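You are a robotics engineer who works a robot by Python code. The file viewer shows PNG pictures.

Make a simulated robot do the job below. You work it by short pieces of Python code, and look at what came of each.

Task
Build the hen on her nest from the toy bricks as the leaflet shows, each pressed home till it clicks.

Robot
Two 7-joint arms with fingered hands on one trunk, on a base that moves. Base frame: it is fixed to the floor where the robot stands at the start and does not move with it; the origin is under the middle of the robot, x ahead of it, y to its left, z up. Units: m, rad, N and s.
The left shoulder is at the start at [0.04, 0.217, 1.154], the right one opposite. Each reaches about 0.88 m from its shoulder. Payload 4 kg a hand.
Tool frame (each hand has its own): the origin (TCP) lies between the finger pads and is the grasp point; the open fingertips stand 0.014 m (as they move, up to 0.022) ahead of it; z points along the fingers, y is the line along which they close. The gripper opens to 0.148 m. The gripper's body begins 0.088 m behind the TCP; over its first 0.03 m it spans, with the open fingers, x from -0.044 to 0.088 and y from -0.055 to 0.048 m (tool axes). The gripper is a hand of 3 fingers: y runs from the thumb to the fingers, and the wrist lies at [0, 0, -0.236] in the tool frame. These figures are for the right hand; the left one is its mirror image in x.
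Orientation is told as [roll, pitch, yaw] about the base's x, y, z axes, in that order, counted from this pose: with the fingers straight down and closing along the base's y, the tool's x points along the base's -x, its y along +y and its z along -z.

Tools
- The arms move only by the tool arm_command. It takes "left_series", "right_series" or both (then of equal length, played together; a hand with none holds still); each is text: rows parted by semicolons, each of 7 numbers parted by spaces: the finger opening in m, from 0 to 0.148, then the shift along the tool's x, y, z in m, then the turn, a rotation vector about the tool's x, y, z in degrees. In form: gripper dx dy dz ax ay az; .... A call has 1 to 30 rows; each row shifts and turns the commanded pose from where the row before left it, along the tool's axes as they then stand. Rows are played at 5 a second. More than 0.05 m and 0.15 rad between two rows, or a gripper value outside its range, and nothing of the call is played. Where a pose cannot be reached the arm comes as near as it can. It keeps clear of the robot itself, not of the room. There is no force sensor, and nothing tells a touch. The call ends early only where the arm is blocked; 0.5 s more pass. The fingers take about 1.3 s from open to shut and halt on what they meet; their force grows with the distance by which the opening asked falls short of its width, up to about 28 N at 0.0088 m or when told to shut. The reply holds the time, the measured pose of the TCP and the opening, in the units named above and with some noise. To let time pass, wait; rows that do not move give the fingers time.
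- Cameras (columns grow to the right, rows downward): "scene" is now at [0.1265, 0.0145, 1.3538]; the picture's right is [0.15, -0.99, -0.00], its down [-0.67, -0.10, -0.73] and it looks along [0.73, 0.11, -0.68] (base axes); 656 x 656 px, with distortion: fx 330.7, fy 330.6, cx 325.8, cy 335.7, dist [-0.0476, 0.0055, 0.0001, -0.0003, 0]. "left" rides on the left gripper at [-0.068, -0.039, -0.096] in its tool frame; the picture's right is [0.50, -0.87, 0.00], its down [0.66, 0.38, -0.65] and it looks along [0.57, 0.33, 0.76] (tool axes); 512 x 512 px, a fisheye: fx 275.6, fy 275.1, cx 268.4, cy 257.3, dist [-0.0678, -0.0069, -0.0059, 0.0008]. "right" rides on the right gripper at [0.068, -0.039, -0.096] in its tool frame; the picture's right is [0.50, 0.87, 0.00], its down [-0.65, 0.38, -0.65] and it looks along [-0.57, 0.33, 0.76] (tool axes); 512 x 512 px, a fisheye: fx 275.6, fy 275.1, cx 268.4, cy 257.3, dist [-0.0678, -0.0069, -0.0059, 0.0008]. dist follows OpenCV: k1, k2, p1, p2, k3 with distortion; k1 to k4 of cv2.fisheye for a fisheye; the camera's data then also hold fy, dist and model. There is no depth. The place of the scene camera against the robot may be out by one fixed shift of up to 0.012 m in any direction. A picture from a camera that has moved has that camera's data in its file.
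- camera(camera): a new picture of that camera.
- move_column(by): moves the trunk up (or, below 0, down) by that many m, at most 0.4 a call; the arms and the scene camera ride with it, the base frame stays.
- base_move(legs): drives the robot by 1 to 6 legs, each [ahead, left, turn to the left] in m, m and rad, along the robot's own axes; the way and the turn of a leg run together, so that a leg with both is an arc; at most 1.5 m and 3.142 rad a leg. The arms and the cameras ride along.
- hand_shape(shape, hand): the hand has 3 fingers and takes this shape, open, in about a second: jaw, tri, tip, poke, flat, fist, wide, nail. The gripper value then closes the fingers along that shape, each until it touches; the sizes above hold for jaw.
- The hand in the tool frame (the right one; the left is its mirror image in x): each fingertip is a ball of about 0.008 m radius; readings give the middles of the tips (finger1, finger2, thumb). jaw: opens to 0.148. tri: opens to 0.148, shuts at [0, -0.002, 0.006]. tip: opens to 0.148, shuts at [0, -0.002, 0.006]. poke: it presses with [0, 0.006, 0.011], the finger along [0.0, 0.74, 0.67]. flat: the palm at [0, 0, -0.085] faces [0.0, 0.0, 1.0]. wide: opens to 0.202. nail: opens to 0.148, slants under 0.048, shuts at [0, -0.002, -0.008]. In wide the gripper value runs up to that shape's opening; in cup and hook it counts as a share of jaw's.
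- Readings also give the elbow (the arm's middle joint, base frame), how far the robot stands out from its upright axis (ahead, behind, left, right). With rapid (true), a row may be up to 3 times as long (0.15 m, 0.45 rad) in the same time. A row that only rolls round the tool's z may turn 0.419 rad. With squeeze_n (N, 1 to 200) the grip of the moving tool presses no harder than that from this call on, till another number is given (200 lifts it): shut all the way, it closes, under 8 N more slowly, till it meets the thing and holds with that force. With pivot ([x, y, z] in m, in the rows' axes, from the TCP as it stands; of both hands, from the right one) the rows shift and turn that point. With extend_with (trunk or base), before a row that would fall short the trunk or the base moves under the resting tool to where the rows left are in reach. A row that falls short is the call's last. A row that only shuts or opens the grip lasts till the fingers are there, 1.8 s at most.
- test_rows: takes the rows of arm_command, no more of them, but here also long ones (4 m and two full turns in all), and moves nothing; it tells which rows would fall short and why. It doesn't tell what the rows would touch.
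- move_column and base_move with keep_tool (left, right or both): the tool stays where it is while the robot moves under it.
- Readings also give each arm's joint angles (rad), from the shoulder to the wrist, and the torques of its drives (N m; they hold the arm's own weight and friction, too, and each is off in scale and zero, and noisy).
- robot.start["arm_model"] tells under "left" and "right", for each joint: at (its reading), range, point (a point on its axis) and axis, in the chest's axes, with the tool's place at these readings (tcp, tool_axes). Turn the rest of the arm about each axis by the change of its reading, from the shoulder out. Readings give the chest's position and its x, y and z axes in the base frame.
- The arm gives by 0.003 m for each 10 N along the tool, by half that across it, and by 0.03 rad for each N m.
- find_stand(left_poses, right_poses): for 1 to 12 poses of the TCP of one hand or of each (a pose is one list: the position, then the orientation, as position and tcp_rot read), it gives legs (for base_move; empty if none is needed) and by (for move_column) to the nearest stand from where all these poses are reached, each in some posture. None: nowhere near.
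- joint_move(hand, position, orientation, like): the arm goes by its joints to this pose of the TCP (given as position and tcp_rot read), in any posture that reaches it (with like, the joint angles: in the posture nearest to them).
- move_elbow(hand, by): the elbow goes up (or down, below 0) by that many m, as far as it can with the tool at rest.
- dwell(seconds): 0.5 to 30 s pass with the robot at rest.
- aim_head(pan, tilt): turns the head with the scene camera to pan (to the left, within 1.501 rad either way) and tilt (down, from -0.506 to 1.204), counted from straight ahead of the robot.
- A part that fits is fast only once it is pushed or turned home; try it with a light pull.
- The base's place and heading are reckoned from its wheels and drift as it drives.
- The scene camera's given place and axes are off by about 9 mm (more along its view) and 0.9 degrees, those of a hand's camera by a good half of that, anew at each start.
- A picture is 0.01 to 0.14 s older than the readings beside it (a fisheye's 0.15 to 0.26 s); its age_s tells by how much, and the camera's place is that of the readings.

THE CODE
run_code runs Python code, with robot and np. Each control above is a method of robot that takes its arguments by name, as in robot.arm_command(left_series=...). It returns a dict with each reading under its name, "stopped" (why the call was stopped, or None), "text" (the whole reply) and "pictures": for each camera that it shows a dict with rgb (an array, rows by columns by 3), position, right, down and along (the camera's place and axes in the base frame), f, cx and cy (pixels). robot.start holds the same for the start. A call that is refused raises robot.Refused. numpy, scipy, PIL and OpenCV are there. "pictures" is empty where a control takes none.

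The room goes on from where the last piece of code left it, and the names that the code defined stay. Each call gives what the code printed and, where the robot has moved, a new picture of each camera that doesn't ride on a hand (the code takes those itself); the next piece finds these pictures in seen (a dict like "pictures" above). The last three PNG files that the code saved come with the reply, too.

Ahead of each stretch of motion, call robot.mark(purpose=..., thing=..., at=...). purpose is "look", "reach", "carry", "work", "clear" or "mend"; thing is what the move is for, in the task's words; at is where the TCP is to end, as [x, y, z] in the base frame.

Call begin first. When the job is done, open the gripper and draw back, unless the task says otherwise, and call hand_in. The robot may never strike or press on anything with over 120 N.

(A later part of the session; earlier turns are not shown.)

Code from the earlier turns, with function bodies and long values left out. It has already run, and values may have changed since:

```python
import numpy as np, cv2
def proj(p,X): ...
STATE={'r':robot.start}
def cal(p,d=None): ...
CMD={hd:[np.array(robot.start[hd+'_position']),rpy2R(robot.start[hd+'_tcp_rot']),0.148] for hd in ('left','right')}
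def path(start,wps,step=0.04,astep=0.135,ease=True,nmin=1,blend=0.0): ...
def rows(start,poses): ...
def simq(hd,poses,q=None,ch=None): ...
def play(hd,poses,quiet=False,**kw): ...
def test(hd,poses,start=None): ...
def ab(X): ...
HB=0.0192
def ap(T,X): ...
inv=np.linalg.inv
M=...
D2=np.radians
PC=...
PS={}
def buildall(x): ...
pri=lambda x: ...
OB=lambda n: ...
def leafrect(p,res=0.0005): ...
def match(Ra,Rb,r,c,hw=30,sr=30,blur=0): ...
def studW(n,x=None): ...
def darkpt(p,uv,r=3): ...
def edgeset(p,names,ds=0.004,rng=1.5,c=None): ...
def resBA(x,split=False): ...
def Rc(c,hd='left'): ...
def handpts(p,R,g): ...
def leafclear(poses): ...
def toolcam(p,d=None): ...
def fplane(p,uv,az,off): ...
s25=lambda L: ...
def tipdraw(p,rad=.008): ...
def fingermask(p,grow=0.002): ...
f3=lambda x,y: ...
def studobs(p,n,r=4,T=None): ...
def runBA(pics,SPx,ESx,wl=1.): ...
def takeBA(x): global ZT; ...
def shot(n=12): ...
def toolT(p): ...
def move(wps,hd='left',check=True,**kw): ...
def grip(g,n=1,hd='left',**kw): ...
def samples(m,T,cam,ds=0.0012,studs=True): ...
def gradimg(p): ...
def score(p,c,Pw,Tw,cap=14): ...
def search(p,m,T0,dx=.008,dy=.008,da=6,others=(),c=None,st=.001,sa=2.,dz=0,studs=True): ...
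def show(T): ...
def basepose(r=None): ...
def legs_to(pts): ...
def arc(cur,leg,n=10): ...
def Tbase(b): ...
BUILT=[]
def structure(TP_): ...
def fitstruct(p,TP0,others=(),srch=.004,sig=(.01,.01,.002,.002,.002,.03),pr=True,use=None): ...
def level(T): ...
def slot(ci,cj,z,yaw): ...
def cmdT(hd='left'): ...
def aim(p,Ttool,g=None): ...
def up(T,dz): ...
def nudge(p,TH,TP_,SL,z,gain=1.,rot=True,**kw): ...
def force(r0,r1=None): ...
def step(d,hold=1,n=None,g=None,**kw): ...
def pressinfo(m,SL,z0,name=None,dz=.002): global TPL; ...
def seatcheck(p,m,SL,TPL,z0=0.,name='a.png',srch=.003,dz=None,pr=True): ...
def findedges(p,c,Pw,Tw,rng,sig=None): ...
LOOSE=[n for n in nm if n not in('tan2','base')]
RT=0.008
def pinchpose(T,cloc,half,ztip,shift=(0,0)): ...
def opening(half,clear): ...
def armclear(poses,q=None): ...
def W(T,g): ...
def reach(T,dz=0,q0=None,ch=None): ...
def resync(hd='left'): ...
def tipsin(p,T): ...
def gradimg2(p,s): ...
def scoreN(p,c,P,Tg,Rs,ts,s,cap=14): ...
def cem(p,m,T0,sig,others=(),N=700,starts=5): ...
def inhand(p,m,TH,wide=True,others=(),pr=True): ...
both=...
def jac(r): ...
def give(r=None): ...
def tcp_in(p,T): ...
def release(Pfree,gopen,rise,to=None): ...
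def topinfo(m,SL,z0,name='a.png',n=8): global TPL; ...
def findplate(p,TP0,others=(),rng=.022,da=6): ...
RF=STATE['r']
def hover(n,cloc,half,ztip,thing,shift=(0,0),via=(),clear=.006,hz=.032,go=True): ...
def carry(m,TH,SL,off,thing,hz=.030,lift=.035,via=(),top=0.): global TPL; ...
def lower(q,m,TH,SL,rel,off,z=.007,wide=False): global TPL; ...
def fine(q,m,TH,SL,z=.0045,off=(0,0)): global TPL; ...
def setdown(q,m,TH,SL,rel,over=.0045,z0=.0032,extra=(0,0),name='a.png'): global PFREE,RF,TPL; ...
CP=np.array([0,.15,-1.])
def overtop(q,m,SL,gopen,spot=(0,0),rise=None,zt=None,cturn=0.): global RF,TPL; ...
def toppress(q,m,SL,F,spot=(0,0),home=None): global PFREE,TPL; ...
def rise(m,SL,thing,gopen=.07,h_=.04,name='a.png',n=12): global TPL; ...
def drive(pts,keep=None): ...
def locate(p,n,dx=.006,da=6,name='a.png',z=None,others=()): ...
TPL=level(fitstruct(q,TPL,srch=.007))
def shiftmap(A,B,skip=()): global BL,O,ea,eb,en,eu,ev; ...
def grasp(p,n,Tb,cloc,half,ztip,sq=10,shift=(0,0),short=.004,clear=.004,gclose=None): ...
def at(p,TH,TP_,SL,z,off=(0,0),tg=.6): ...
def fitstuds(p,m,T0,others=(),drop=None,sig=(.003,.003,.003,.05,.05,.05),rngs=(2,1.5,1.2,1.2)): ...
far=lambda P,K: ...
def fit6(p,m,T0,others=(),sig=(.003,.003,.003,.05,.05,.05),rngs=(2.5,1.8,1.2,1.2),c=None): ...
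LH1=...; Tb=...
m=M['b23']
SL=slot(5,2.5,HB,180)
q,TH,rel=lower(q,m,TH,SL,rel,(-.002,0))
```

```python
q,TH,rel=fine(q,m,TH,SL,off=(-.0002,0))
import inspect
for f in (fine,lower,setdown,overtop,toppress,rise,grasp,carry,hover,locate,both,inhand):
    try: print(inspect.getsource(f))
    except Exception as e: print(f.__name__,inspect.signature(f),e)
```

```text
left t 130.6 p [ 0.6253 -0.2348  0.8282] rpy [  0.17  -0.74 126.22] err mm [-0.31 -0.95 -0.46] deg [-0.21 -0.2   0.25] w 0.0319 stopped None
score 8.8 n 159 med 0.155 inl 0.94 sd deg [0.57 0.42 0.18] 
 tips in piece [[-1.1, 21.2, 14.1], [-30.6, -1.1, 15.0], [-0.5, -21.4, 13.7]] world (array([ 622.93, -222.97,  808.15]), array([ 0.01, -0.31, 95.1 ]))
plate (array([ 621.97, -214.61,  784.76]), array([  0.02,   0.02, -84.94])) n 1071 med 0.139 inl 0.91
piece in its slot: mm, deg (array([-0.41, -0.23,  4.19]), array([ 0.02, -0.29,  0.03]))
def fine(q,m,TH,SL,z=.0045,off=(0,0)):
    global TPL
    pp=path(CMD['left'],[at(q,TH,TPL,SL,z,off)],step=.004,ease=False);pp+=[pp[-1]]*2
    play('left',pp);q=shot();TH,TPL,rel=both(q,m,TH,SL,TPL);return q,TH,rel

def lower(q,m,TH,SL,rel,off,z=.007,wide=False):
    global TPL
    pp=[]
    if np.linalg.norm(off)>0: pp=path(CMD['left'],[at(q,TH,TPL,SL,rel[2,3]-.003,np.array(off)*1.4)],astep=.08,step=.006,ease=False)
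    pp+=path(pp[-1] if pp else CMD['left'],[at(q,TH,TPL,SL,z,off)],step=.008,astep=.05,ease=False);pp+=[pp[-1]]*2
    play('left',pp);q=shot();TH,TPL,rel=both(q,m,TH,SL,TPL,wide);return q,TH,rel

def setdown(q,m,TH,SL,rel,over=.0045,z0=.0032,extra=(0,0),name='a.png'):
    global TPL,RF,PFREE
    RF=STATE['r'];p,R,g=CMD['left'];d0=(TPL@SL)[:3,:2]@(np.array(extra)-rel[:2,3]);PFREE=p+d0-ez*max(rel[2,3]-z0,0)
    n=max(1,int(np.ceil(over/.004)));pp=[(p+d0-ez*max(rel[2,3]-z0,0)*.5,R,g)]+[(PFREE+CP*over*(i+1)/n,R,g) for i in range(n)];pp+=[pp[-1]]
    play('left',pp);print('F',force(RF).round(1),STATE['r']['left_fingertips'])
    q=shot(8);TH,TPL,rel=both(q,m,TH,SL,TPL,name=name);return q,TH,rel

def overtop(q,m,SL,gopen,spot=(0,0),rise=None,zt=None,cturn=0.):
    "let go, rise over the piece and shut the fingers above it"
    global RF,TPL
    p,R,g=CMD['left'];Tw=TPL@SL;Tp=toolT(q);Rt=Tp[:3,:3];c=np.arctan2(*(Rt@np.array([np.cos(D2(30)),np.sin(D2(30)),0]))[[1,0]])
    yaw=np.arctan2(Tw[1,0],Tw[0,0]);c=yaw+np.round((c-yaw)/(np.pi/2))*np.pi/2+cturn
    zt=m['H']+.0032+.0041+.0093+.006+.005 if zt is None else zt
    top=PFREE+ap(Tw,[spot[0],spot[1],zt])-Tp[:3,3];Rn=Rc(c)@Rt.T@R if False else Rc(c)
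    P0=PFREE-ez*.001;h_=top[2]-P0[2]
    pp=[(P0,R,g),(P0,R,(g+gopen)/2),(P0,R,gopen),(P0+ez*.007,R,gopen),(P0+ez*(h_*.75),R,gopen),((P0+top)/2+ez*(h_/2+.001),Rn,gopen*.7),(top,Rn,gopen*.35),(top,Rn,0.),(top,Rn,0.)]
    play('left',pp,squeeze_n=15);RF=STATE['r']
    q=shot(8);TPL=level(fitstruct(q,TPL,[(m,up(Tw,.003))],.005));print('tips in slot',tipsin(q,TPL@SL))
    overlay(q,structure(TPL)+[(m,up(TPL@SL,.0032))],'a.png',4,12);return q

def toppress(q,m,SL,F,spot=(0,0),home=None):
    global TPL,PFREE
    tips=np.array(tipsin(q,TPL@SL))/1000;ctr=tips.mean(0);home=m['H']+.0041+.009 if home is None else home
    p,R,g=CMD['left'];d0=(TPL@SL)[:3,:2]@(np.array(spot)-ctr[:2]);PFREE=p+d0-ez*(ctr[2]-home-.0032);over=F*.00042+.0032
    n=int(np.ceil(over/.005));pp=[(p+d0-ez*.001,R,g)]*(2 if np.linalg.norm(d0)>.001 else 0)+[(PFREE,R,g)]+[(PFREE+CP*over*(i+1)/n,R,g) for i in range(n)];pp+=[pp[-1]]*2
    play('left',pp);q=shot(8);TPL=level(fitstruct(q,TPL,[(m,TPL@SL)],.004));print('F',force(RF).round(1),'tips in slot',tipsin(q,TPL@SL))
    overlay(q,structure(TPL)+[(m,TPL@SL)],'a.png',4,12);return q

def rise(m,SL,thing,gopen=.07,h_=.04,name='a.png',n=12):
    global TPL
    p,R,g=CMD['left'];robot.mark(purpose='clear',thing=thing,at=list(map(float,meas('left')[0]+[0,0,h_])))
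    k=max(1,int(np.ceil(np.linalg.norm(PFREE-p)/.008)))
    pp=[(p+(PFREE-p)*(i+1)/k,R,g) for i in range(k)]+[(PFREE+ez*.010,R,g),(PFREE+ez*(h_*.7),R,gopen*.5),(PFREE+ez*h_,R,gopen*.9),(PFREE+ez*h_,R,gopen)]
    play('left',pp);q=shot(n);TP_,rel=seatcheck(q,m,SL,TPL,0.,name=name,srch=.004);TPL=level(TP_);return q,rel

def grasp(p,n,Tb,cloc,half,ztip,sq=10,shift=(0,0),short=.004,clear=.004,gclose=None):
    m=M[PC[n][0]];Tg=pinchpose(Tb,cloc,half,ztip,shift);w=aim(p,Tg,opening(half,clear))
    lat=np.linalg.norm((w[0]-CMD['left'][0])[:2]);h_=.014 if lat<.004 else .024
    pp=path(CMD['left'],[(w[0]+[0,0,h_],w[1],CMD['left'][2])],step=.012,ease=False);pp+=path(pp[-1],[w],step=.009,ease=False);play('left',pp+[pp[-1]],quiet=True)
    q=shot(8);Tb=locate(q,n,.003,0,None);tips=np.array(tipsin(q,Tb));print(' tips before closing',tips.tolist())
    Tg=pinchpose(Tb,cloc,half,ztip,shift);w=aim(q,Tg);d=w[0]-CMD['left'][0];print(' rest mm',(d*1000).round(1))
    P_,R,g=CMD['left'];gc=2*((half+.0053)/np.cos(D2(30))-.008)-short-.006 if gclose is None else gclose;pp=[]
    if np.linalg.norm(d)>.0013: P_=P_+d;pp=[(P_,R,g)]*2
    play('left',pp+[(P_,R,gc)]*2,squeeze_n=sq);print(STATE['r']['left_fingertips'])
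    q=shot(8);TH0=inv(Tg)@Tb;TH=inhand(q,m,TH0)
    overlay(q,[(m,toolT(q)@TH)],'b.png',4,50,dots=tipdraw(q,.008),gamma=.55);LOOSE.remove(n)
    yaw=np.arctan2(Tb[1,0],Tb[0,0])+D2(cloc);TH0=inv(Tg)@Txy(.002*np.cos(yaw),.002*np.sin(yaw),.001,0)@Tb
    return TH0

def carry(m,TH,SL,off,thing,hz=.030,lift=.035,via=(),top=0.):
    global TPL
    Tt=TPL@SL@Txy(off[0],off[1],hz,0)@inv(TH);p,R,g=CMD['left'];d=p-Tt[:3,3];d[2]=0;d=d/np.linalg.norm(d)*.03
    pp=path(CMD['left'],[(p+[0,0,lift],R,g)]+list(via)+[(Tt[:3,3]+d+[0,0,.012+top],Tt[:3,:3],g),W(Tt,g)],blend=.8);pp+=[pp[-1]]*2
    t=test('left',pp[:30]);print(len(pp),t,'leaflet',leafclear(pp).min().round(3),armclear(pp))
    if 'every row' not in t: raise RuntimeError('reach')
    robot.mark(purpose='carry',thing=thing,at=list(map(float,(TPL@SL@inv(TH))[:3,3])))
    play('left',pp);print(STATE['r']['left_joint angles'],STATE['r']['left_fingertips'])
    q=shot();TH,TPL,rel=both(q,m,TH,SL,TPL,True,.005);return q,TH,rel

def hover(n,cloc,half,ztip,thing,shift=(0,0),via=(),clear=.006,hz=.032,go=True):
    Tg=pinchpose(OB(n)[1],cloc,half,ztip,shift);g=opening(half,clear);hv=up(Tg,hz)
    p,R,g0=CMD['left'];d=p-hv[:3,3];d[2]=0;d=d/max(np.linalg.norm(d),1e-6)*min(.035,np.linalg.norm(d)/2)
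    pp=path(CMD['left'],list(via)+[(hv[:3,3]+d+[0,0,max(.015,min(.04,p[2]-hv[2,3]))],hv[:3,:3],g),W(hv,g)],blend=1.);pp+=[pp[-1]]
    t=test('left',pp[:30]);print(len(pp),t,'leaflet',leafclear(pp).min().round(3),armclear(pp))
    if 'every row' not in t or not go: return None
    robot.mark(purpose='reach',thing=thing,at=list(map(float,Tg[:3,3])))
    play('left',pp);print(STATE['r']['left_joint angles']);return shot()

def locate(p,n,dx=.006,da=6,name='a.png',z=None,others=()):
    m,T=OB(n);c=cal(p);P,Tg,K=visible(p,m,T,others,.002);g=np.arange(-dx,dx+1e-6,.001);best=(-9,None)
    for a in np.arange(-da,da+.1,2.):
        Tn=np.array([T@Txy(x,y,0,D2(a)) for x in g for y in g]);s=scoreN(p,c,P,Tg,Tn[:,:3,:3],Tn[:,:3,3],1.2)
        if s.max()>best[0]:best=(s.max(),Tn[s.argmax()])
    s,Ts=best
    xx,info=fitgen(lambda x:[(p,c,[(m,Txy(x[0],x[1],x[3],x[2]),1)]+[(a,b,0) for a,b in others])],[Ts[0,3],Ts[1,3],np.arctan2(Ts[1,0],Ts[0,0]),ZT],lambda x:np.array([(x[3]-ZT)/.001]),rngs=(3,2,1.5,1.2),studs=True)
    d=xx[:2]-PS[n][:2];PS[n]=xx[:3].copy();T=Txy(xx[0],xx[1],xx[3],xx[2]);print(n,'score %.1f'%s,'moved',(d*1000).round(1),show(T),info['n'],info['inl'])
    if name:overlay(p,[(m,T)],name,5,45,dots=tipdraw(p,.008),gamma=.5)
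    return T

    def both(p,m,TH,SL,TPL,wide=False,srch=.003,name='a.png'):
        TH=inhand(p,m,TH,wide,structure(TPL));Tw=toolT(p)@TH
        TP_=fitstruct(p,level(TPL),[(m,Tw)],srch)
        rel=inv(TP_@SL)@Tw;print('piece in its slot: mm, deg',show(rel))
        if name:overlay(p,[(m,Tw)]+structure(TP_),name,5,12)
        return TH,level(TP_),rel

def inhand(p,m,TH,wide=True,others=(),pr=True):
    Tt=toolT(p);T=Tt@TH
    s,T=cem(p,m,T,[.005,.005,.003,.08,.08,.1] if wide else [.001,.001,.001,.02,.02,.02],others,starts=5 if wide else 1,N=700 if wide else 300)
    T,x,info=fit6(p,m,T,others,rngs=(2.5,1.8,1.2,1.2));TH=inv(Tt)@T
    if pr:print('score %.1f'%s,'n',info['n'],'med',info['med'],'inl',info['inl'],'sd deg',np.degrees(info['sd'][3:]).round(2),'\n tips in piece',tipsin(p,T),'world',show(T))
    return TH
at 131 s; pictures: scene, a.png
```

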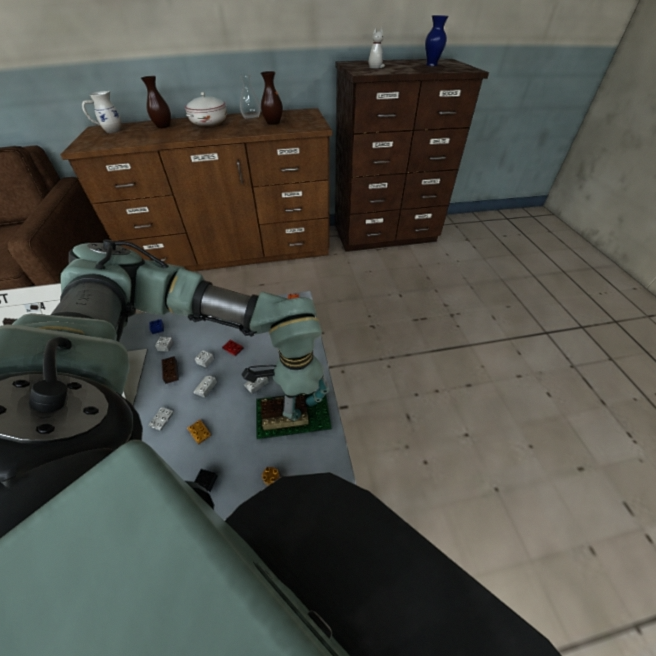

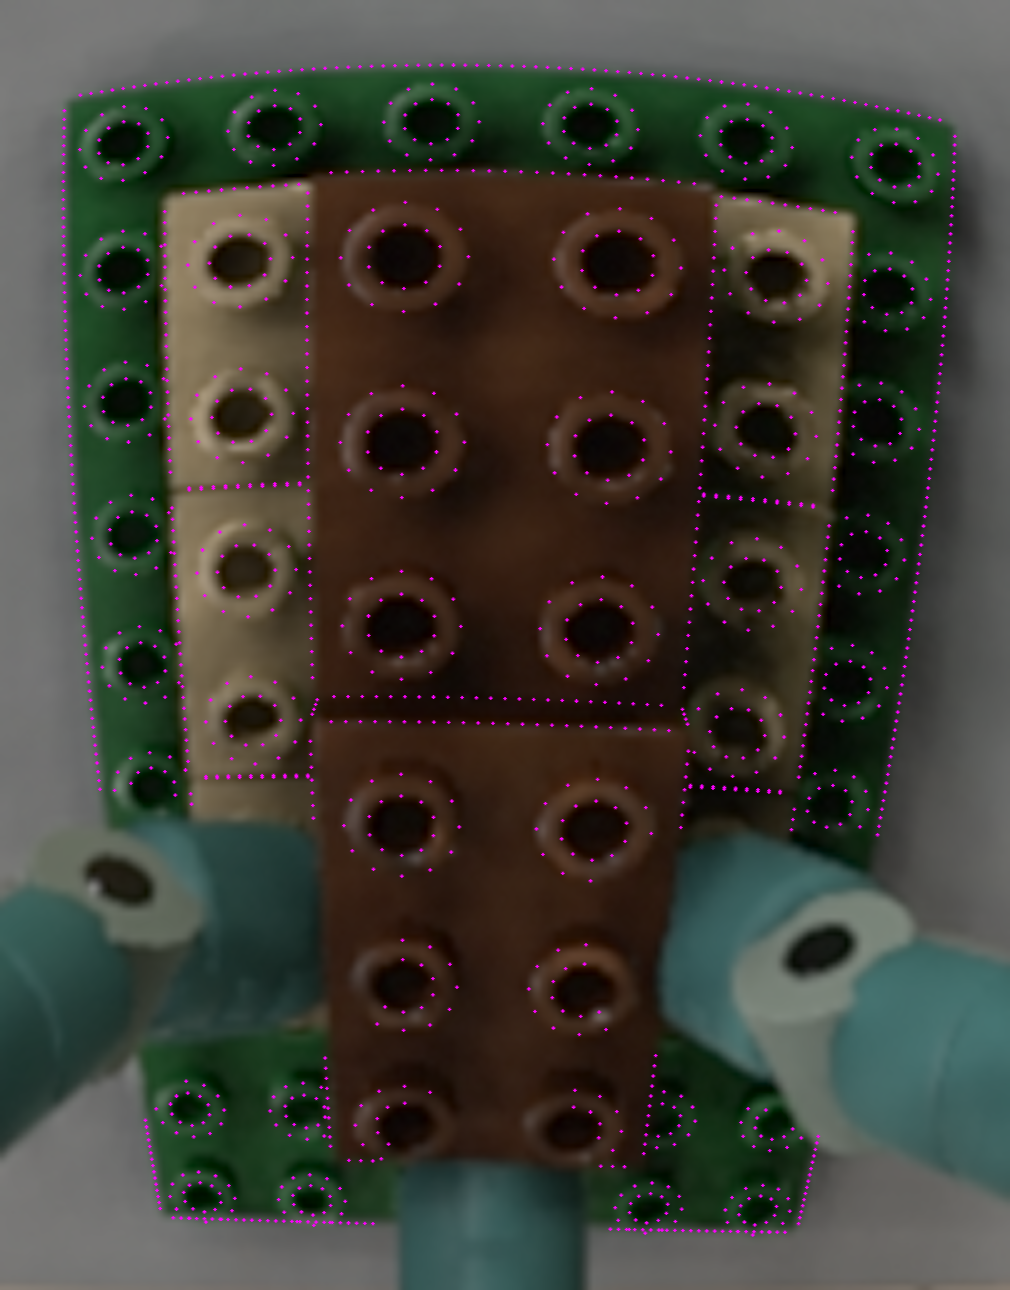

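```python
robot.mark(purpose='work',thing='brown 2x3 brick',at=list(map(float,(TPL@SL@inv(TH))[:3,3])))
q,TH,rel=setdown(q,m,TH,SL,rel)
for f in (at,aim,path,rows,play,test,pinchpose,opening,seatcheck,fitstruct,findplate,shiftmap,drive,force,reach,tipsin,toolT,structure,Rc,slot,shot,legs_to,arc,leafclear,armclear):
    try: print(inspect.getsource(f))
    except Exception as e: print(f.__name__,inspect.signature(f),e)
```

```text
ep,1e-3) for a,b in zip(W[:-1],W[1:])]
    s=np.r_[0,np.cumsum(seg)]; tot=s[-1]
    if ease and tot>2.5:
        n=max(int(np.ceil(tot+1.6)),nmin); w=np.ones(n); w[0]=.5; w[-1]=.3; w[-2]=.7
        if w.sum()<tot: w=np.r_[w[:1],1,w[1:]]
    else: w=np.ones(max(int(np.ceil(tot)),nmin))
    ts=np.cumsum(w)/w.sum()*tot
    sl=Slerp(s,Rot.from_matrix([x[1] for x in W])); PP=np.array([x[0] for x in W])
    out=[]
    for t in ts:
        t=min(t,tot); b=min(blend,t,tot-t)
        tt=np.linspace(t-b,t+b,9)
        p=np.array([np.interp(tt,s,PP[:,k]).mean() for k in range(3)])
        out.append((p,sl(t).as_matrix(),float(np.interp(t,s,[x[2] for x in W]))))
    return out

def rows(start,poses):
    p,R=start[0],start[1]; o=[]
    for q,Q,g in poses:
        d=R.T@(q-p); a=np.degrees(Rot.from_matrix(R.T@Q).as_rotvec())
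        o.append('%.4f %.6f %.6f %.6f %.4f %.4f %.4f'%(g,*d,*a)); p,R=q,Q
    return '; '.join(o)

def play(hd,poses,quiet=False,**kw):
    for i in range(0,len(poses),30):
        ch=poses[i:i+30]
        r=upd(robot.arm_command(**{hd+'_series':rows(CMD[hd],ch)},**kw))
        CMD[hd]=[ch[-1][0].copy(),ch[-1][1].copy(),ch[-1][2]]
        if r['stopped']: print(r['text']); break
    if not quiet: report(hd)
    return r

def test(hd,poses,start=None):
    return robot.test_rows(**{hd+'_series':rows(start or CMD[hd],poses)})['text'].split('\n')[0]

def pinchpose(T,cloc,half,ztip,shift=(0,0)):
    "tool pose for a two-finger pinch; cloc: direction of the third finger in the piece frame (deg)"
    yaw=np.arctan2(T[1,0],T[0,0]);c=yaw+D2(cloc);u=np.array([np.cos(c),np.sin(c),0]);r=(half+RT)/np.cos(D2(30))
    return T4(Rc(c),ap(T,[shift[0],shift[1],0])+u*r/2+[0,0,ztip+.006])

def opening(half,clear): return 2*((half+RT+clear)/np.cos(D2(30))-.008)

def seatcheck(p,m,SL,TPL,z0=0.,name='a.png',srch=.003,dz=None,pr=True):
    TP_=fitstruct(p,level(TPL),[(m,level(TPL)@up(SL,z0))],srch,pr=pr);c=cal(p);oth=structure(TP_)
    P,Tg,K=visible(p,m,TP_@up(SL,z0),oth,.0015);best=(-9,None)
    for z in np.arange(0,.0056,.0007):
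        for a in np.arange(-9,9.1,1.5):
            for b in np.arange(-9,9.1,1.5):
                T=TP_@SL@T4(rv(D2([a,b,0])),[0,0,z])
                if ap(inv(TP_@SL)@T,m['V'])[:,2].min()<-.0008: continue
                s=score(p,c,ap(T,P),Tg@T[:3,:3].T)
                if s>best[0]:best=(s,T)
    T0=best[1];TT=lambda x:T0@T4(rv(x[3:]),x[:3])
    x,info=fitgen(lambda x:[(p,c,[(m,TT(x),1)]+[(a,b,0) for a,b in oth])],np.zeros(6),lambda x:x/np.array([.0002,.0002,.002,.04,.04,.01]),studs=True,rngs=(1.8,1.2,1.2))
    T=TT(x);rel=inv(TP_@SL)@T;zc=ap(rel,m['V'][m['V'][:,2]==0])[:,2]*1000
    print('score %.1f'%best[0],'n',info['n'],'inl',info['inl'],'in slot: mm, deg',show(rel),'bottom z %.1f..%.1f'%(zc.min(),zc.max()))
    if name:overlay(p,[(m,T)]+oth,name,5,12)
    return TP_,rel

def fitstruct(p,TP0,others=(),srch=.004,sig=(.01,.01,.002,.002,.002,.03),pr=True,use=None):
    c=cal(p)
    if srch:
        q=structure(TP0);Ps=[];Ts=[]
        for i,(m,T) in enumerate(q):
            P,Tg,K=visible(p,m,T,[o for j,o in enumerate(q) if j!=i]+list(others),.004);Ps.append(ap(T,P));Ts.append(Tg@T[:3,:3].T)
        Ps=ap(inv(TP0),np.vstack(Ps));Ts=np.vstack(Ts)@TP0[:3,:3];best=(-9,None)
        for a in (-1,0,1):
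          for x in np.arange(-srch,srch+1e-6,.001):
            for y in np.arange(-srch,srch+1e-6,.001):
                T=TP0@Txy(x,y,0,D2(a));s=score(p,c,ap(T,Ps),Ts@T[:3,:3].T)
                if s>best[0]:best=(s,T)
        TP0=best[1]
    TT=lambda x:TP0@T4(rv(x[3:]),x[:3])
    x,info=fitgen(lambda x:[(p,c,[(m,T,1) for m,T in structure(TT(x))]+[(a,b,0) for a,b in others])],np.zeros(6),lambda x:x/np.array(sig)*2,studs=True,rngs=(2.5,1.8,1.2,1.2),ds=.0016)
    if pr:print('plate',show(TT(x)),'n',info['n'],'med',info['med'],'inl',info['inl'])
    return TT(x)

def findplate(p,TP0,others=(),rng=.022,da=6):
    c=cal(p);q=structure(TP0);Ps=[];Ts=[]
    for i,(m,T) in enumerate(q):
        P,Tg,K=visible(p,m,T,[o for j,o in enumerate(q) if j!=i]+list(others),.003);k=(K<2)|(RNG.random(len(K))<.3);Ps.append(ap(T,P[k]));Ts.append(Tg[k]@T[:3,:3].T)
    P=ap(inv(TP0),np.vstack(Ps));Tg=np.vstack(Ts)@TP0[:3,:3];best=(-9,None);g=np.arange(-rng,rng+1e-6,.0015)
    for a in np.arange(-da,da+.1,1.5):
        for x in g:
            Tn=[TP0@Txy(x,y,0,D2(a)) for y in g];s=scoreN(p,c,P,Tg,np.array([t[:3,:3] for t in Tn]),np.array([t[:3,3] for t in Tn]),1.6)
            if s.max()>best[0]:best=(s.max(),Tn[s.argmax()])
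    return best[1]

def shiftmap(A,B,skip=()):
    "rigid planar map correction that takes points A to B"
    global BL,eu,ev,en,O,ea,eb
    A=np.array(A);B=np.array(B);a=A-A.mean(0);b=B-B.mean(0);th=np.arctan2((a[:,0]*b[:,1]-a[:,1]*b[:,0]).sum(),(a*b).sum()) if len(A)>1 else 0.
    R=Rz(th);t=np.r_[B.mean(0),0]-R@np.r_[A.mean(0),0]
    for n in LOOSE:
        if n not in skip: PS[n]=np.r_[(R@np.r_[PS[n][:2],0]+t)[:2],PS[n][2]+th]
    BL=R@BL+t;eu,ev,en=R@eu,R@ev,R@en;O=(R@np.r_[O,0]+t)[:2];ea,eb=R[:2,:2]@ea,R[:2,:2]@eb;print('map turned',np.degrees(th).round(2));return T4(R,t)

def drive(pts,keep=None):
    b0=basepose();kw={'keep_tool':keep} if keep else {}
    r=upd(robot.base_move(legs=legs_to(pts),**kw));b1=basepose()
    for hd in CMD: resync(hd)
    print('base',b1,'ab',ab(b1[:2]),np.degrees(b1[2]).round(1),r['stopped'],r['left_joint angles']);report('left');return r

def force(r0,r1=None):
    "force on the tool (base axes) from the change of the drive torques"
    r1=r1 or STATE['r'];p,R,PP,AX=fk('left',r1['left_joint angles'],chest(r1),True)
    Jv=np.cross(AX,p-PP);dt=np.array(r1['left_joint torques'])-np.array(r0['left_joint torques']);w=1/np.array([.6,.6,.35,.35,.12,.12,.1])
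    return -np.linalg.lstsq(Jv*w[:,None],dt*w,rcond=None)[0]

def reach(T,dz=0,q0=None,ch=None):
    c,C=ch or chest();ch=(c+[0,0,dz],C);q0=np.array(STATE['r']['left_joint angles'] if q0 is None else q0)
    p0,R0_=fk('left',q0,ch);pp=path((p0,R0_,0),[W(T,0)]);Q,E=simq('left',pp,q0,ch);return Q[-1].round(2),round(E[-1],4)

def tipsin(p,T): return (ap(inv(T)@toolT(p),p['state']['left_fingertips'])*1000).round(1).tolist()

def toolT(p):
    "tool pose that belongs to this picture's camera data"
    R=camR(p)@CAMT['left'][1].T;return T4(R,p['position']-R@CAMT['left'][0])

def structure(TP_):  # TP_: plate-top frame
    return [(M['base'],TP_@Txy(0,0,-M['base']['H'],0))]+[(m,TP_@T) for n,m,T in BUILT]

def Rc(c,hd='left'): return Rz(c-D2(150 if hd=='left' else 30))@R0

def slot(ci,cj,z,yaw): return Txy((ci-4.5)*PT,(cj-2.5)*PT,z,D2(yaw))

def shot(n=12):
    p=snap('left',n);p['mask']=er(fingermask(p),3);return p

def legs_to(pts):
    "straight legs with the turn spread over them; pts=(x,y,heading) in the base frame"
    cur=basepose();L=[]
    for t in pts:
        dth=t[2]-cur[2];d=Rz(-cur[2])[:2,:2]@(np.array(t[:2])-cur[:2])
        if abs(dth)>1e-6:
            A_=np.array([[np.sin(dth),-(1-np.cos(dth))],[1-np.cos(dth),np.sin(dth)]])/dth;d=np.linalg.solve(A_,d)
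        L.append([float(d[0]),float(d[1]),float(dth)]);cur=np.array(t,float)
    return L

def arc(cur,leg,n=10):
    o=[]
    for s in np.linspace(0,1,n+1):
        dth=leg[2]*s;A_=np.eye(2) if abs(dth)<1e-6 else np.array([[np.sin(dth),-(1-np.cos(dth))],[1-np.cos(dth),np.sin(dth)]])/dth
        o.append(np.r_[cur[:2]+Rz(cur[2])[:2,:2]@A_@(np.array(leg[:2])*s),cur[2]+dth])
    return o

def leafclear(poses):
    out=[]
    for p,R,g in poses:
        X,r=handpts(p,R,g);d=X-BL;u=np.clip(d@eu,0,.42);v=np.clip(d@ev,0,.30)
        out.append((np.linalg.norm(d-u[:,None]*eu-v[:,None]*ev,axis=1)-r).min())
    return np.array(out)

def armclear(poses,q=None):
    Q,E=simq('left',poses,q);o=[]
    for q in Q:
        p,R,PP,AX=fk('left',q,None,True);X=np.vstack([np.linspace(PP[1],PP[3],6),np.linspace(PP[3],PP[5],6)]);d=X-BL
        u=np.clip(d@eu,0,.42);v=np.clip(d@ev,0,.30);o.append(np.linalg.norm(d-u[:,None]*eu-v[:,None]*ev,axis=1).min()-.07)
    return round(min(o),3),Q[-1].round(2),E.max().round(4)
at 132 s; pictures: scene, a.png
```

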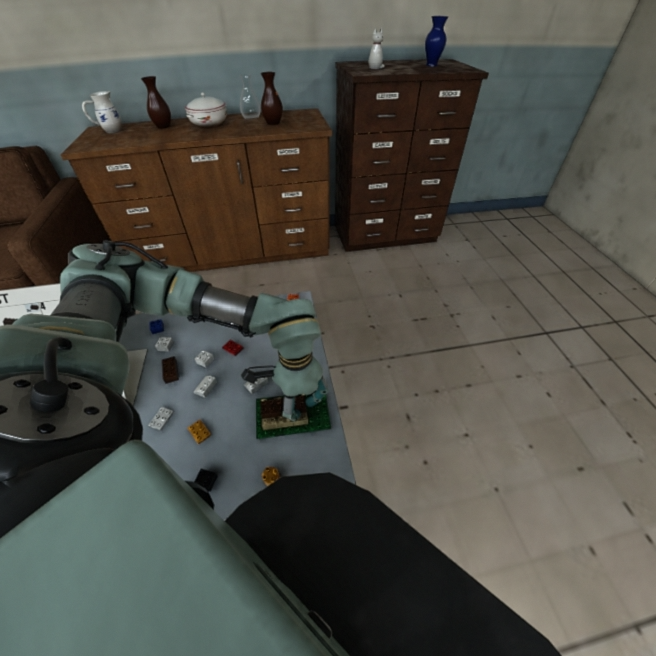

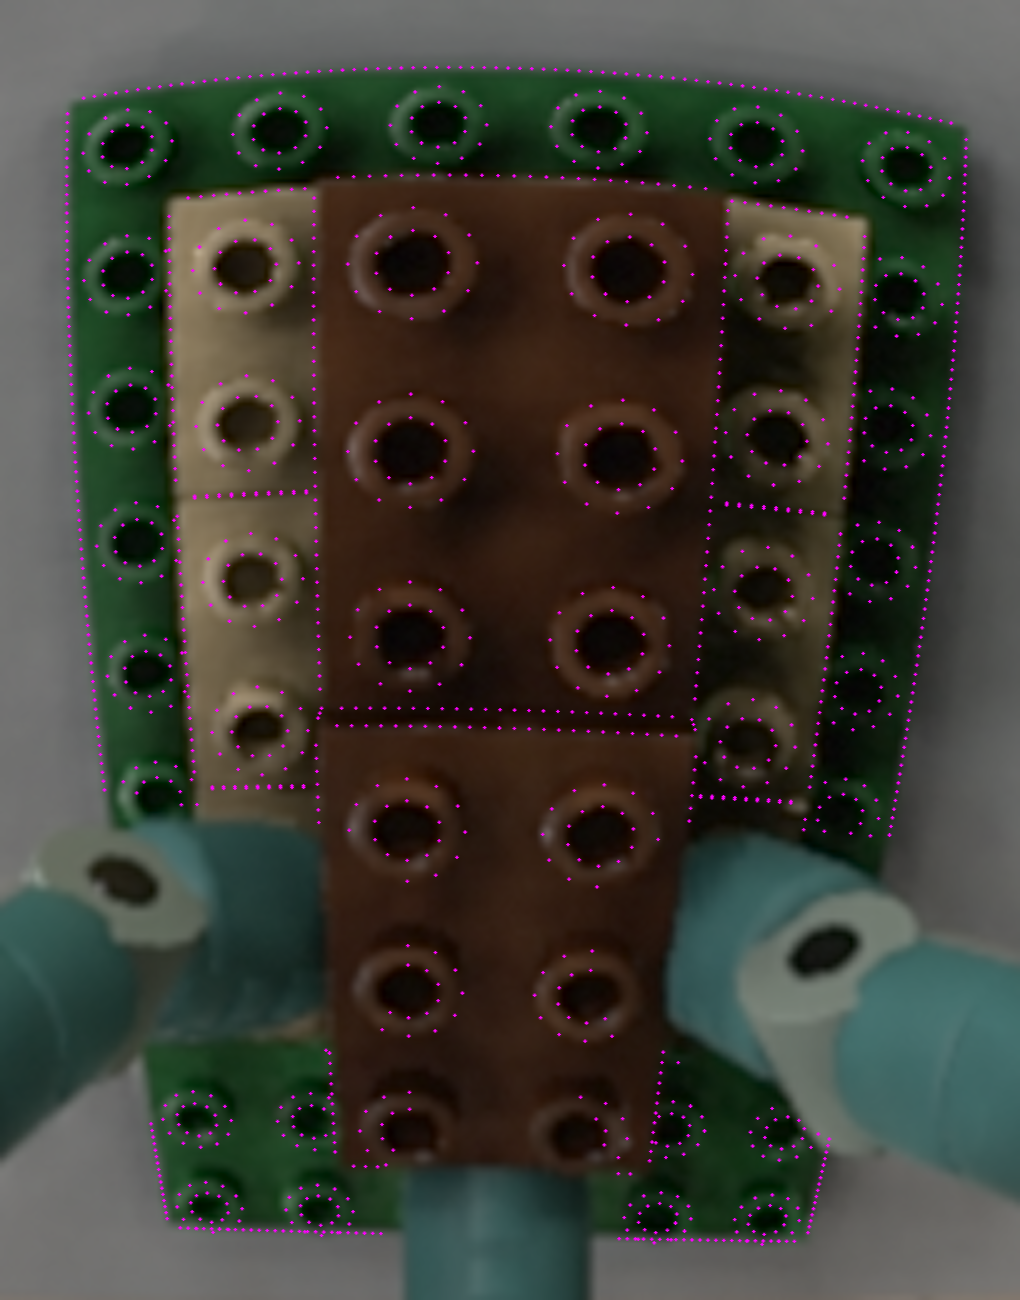

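```python
print(show(rel), tipsin(q,TPL@SL), force(RF).round(1))
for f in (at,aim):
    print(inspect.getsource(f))
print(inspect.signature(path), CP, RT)
```

```text
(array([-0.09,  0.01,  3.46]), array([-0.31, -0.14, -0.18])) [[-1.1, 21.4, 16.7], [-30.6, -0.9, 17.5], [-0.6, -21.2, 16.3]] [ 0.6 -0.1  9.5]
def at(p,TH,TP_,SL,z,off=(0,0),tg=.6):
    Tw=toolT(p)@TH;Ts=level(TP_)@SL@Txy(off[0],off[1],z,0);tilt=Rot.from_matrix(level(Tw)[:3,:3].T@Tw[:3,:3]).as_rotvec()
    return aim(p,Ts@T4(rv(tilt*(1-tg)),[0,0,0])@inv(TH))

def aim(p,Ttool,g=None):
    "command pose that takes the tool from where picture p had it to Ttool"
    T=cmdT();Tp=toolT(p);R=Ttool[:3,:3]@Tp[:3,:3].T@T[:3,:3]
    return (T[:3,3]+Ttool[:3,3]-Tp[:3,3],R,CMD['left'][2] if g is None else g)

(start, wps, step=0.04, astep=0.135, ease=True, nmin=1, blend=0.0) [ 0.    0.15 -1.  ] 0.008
at 132 s; pictures: none, as the robot has not moved
```

```python
q=overtop(q,m,SL,opening(.016,.003),(.002,0))
```

```text
left t 135.5 p [ 0.6221 -0.2191  0.8508] rpy [  0.11  -0.06 125.25] err mm [-1.   -0.57 -1.6 ] deg [-0.02  0.13 -0.  ] w 0.0 stopped None
plate (array([ 621.66, -213.04,  786.11]), array([  0.01,   0.06, -84.7 ])) n 1066 med 0.169 inl 0.89
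tips in slot [[5.6, 6.4, 41.2], [-4.0, 1.7, 41.1], [5.2, -3.2, 40.5]]
at 136 s; pictures: scene, a.png
```

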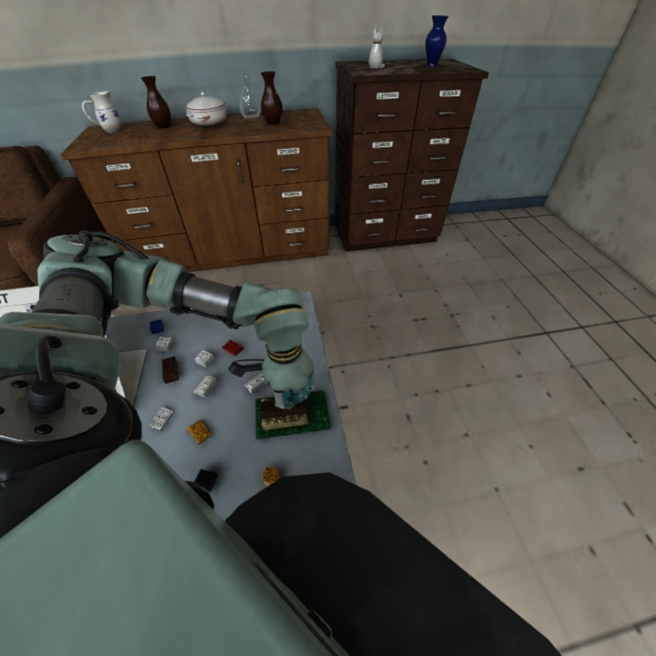

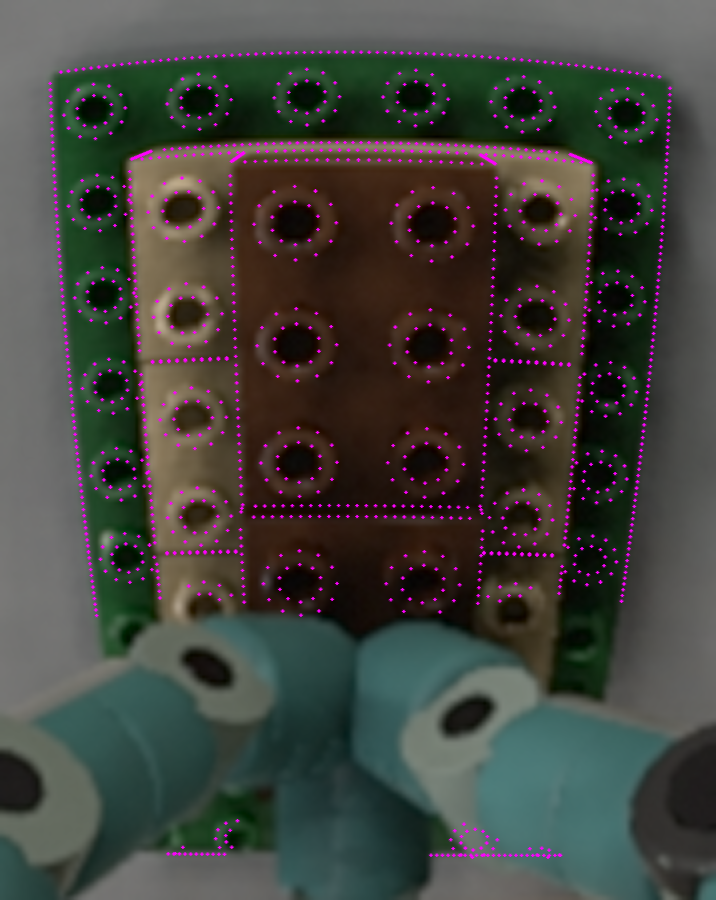

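```python
q=toppress(q,m,SL,44,(.002,0))
q,rel=rise(m,SL,'brown 2x3 brick',opening(.024,.006))
```

```text
left t 138.1 p [ 0.625  -0.217   0.8437] rpy [ -0.17   0.4  125.31] err mm [ 0.25 -1.61 18.41] deg [-0.23 -0.37  0.05] w 0.0 stopped None
plate (array([ 622.75, -213.36,  785.67]), array([  0.03,   0.03, -84.8 ])) n 1054 med 0.176 inl 0.85
F [-0.8  9.  50.6] tips in slot [[6.2, 4.6, 32.8], [-3.9, 0.1, 30.4], [5.1, -5.3, 32.8]]
left t 140.3 p [ 0.6233 -0.2172  0.8858] rpy [  0.    -0.11 125.25] err mm [-1.45  1.44 -1.17] deg [ 0.09  0.07 -0.  ] w 0.0715 stopped None
plate (array([ 623.38, -212.7 ,  786.28]), array([  0.03,   0.04, -84.72])) n 1553 med 0.139 inl 0.87
score 5.7 n 237 inl 0.94 in slot: mm, deg (array([0.  , 0.09, 0.65]), array([-0.46,  0.4 , -0.02])) bottom z 0.4..0.9
at 140 s; pictures: scene, a.png
```

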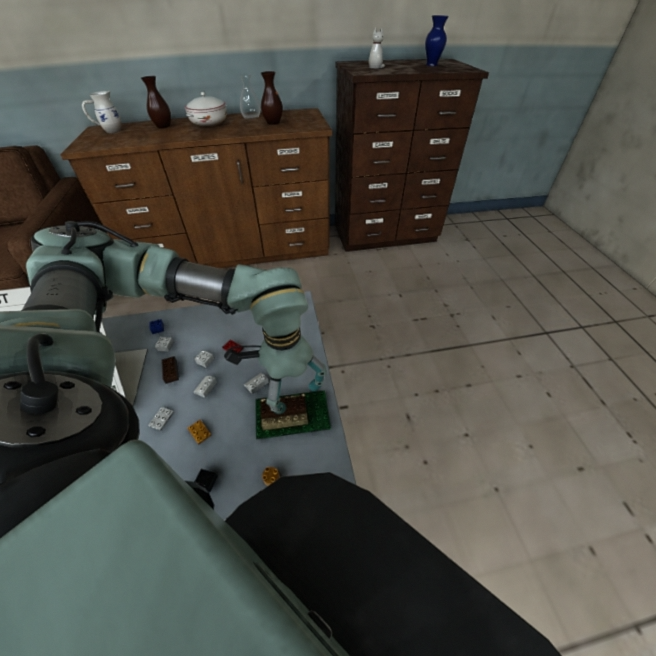

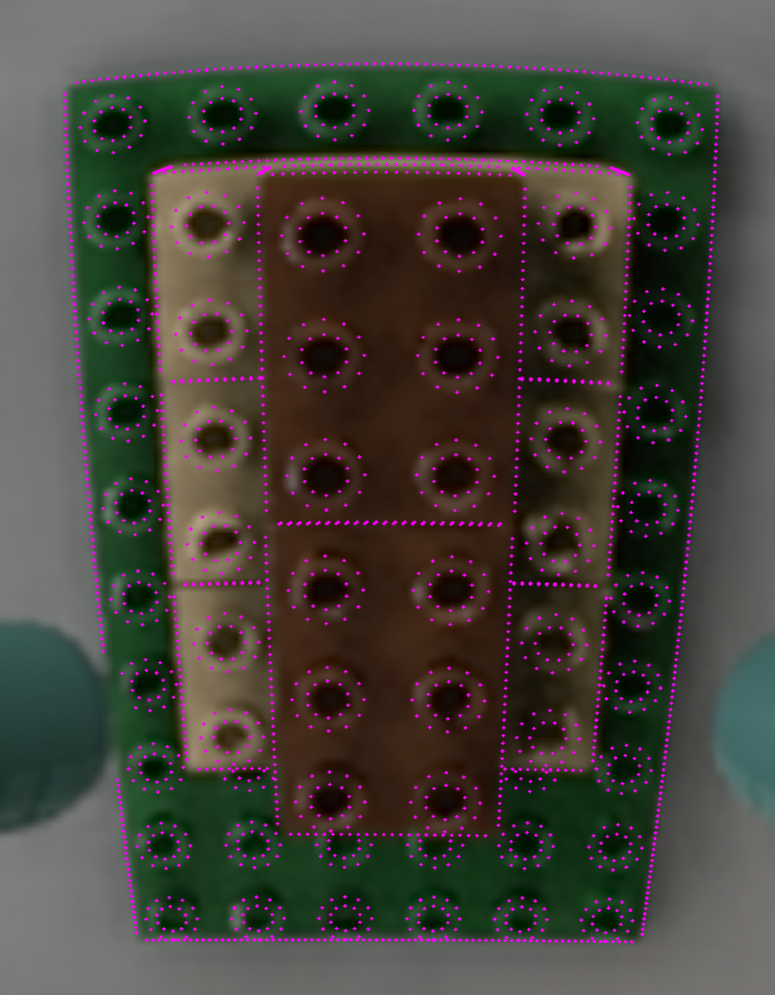

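```python
BUILT.append(('brB',m,SL))
q=shot(24)
from PIL import Image
c=cal(q);P=ap(TPL,np.array([[-.08,-.048,0],[.08,-.048,0],[.08,.048,0],[-.08,.048,0]]))
```

```text
(p, X)
at 140 s; pictures: none, as the robot has not moved
```

```python
def crop(p,X,name,scale=5,pad=15,gamma=.55):
    U=proj(cal(p),X);Hh,W_=p['rgb'].shape[:2];b=[max(0,int(U[:,0].min()-pad)),max(0,int(U[:,1].min()-pad)),min(W_,int(U[:,0].max()+pad)),min(Hh,int(U[:,1].max()+pad))]
    scale=min(scale,1400/max(b[2]-b[0],b[3]-b[1]))
    a=cv2.resize(p['rgb'][b[1]:b[3],b[0]:b[2]],None,fx=scale,fy=scale,interpolation=cv2.INTER_CUBIC);Image.fromarray((255*(np.clip(a,0,255)/255)**gamma).astype(np.uint8)).save(name)
crop(q,ap(TPL,np.array([[-.07,-.035,.04],[.045,-.035,.04],[.045,.035,.04],[-.07,.035,.04]])),'b.png',7)
TP_=fitstruct(q,TPL,[],0)
def allseats(q,TP_,names=None):
    S_=structure(TP_)
    for i,(n,m_,T) in enumerate(BUILT):
        if names and n not in names: continue
        try:
            Tf,e=fitstuds(q,m_,TP_@T,[o for j,o in enumerate(S_) if j!=i+1],sig=(.0002,.0002,.003,.03,.03,.005))
            print(n,show(inv(TP_@T)@Tf),round(e,2))
        except Exception as e: print(n,'-',e)
allseats(q,TP_)
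```

```text
plate (array([ 623.36, -212.69,  786.39]), array([  0.05,   0.05, -84.74])) n 1773 med 0.135 inl 0.88
tanA (array([0.03, 0.15, 0.42]), array([ 0.19, -0.2 ,  0.1 ])) 0.2
tanB (array([-0.16, -0.07,  0.44]), array([0.22, 0.6 , 0.  ])) 0.17
tanC (array([-0.03,  0.12,  0.24]), array([-0.03,  0.1 , -0.  ])) 0.15
brA (array([-0.59, -0.35, -1.39]), array([-0.84,  0.68, -0.01])) 0.17
brB (array([-0.06,  0.09,  0.49]), array([-0.26,  0.58,  0.03])) 0.19
at 140 s; pictures: b.png
```

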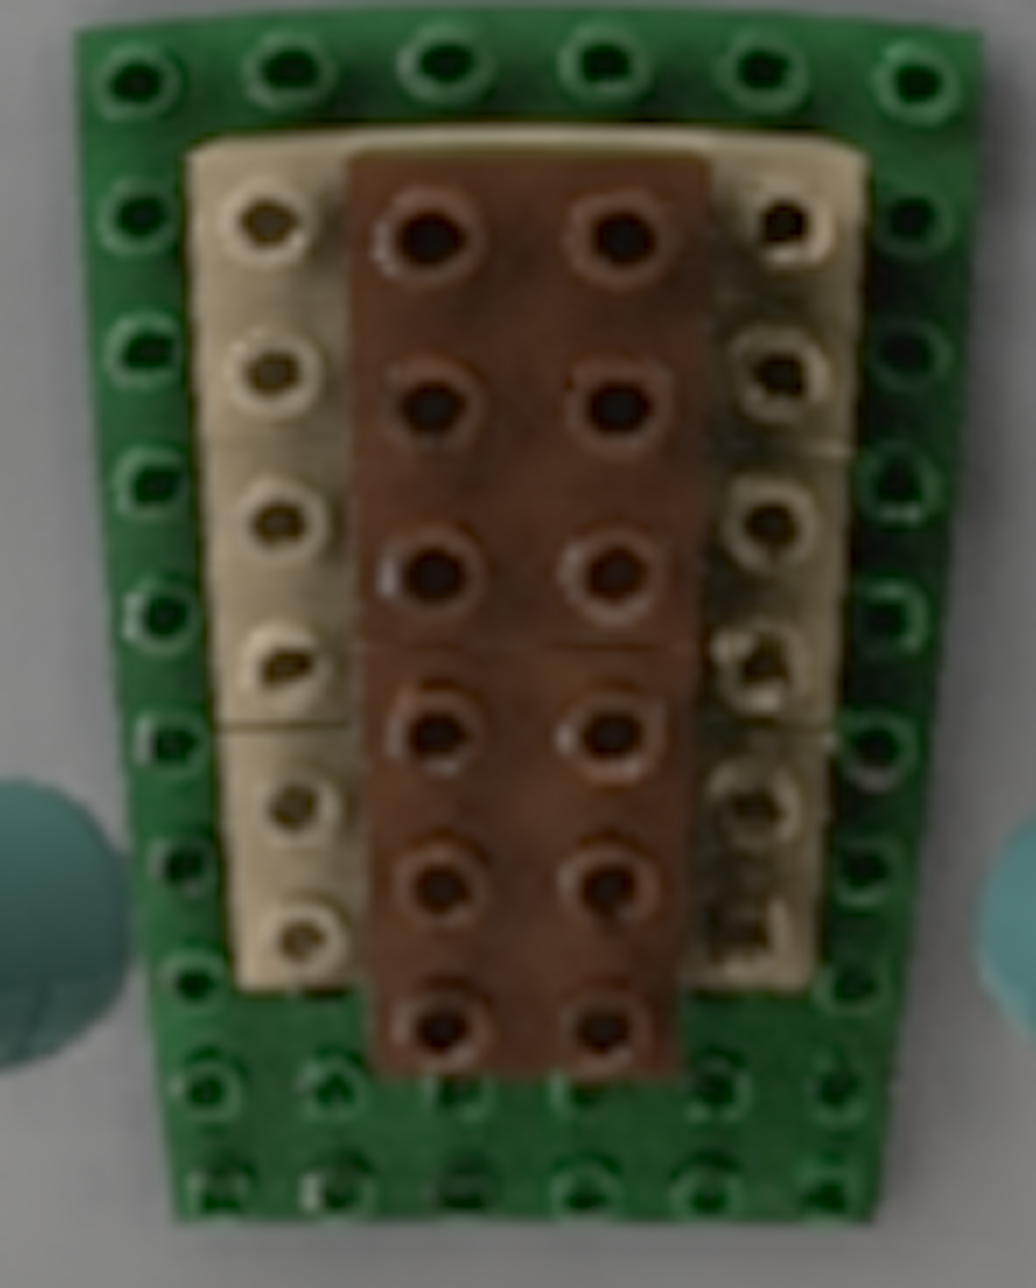

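```python
for n in LOOSE: print(n,PC[n],ab(PS[n][:2]).round(3),np.degrees(PS[n][2]).round(1))
print({k:(v if not hasattr(v,'shape') else v.shape) for k,v in M['s23'].items() if k in('H','V','studs','S')}); print(M['s23']['V']*1000); print(M['s23'].keys())
SLn=slot(3,.5,HB,-90);SLf=slot(3,4.5,HB,90)
for nm,T in (('near',TPL@SLn),('far',TPL@SLf),('ws1',OB('ws1')[1]),('ws2',OB('ws2')[1])):
    Tg=pinchpose(T,0,.024,.015,(-.004,0));print(nm,np.degrees(np.arctan2(T[1,0],T[0,0])).round(1),reach(Tg),reach(up(Tg,.04)))
```

```text
br24 ('b24', 0.747, 0.1, np.float64(0.2617993877991494)) [[0.362 0.386]] 17.4
ws1 ('s23', 0.695, 0.003, np.float64(1.2566370614359172)) [[0.3   0.298]] 64.5
ws2 ('s23', 0.7, -0.115, np.float64(0.9075712110370514)) [[0.29  0.178]] 40.4
or1 ('b22', 0.565, 0.209, np.float64(0.5235987755982988)) [[0.195 0.52 ]] 36.2
or2 ('b22', 0.988, -0.199, np.float64(-0.05235987755982989)) [[0.554 0.059]] -5.3
blk ('b22', 0.48, -0.041, np.float64(-0.20943951023931956)) [[0.076 0.284]] -17.8
blks ('s22', 0.443, 0.196, np.float64(-2.007128639793479)) [[0.074 0.524]] -112.0
redp ('p23', 0.81, -0.044, np.float64(0.9599310885968813)) [[0.408 0.234]] 53.6
yelp ('p23', 0.58, -0.005, np.float64(0.6632251157578453)) [[0.184 0.305]] 38.9
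w22a ('b22', 0.78, 0.02, np.float64(-0.4886921905584123)) [[0.38  0.304]] -26.4
w22b ('b22', 0.832, 0.138, np.float64(0.0)) [[0.45  0.412]] -6.2
reds ('s22', 0.535, 0.38, np.float64(3.2288591161895095)) [[0.196 0.695]] 101.9
yr ('r22', 0.4845, -0.167, np.float64(0.3490658503988659)) [[0.061 0.158]] -38.0
blue ('b22', 0.896, 0.178, np.float64(0.2617993877991494)) [[0.52  0.443]] 17.1
wp ('p23', 0.612, 0.087, np.float64(-0.3490658503988659)) [[0.232 0.392]] -21.2
{'H': 0.0192, 'V': (10, 3), 'studs': (3, 2)}
[[-15.9 -23.9   0. ]
 [ 15.9 -23.9   0. ]
 [ 15.9 -23.9   4. ]
 [  0.  -23.9  19.2]
 [-15.9 -23.9  19.2]
 [-15.9  23.9   0. ]
 [ 15.9  23.9   0. ]
 [ 15.9  23.9   4. ]
 [  0.   23.9  19.2]
 [-15.9  23.9  19.2]]
dict_keys(['kind', 'nx', 'ny', 'H', 'V', 'F', 'N', 'D', 'E', 'studs'])
near -174.7 (array([ 0.98,  1.24, -1.67,  2.31, -2.61,  1.47,  0.58]), np.float64(0.0)) (array([ 1.05,  1.28, -1.62,  2.39, -2.55,  1.57,  0.53]), np.float64(0.0))
far 5.3 (array([ 0.2 ,  1.1 , -0.49,  2.02, -2.7 ,  1.88,  2.98]), np.float64(0.0002)) (array([ 0.25,  1.15, -0.48,  2.1 , -2.66,  1.97,  2.98]), np.float64(0.0002))
ws1 64.5 (array([ 1.48,  1.63, -2.27,  1.8 , -2.03,  0.94,  2.98]), np.float64(0.3043)) (array([ 2.7 ,  2.28, -2.55,  1.89, -2.84,  2.21,  2.98]), np.float64(0.0571))
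ws2 40.4 (array([-0.07,  0.91,  0.02,  1.82, -2.84,  2.05,  2.98]), np.float64(0.0402)) (array([-0.06,  0.96,  0.06,  1.9 , -2.84,  2.17,  2.98]), np.float64(0.0354))
at 140 s; pictures: none, as the robot has not moved
```

```python
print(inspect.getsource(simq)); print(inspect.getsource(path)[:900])
def cur_c():
    R=CMD['left'][1];v=R@np.array([np.cos(D2(30)),np.sin(D2(30)),0]);return np.degrees(np.arctan2(v[1],v[0]))%360
print(cur_c(),STATE['r']['left_joint angles'])
for n in('ws1','ws2'):
    T=OB(n)[1];Tg=pinchpose(T,0,.024,.015,(-.004,0));c1=np.degrees(PS[n][2]);p,R,g=CMD['left']
    mid=((p+Tg[:3,3])/2+[0,0,.04],Rc(D2((c1+cur_c())/2)),g)
    pp=path(CMD['left'],[mid,W(up(Tg,.032),g),W(Tg,g)]);Q,E=simq('left',pp);print(n,len(pp),Q[-1].round(2),E.max().round(4),leafclear(pp).min().round(3))
    pl=path(CMD['left'],[mid,W(up(Tg,.032),g),W(Tg,g)],step=.1,astep=.3);print(test('left',pl))
```

```text
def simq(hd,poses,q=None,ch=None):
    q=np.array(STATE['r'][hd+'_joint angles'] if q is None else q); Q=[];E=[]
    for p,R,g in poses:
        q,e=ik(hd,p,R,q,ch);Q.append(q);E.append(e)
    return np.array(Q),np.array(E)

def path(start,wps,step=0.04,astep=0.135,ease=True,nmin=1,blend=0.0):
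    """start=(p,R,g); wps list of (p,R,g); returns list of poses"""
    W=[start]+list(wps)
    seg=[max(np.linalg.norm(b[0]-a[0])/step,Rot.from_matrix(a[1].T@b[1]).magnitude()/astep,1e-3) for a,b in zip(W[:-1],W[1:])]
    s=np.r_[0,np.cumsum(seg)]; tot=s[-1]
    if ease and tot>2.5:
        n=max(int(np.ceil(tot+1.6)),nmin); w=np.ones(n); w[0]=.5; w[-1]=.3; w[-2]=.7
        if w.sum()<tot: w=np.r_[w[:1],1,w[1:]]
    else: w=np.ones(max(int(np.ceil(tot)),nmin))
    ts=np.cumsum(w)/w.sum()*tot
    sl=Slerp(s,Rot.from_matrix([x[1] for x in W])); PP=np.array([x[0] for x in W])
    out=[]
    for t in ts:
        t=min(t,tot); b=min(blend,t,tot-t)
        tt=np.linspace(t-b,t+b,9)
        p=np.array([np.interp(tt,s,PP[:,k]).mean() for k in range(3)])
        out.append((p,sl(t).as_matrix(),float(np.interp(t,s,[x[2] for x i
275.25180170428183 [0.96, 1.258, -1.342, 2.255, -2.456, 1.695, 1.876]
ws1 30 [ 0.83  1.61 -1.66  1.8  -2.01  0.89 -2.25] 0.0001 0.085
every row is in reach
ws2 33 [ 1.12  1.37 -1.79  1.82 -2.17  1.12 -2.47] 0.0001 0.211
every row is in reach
at 140 s; pictures: scene
```

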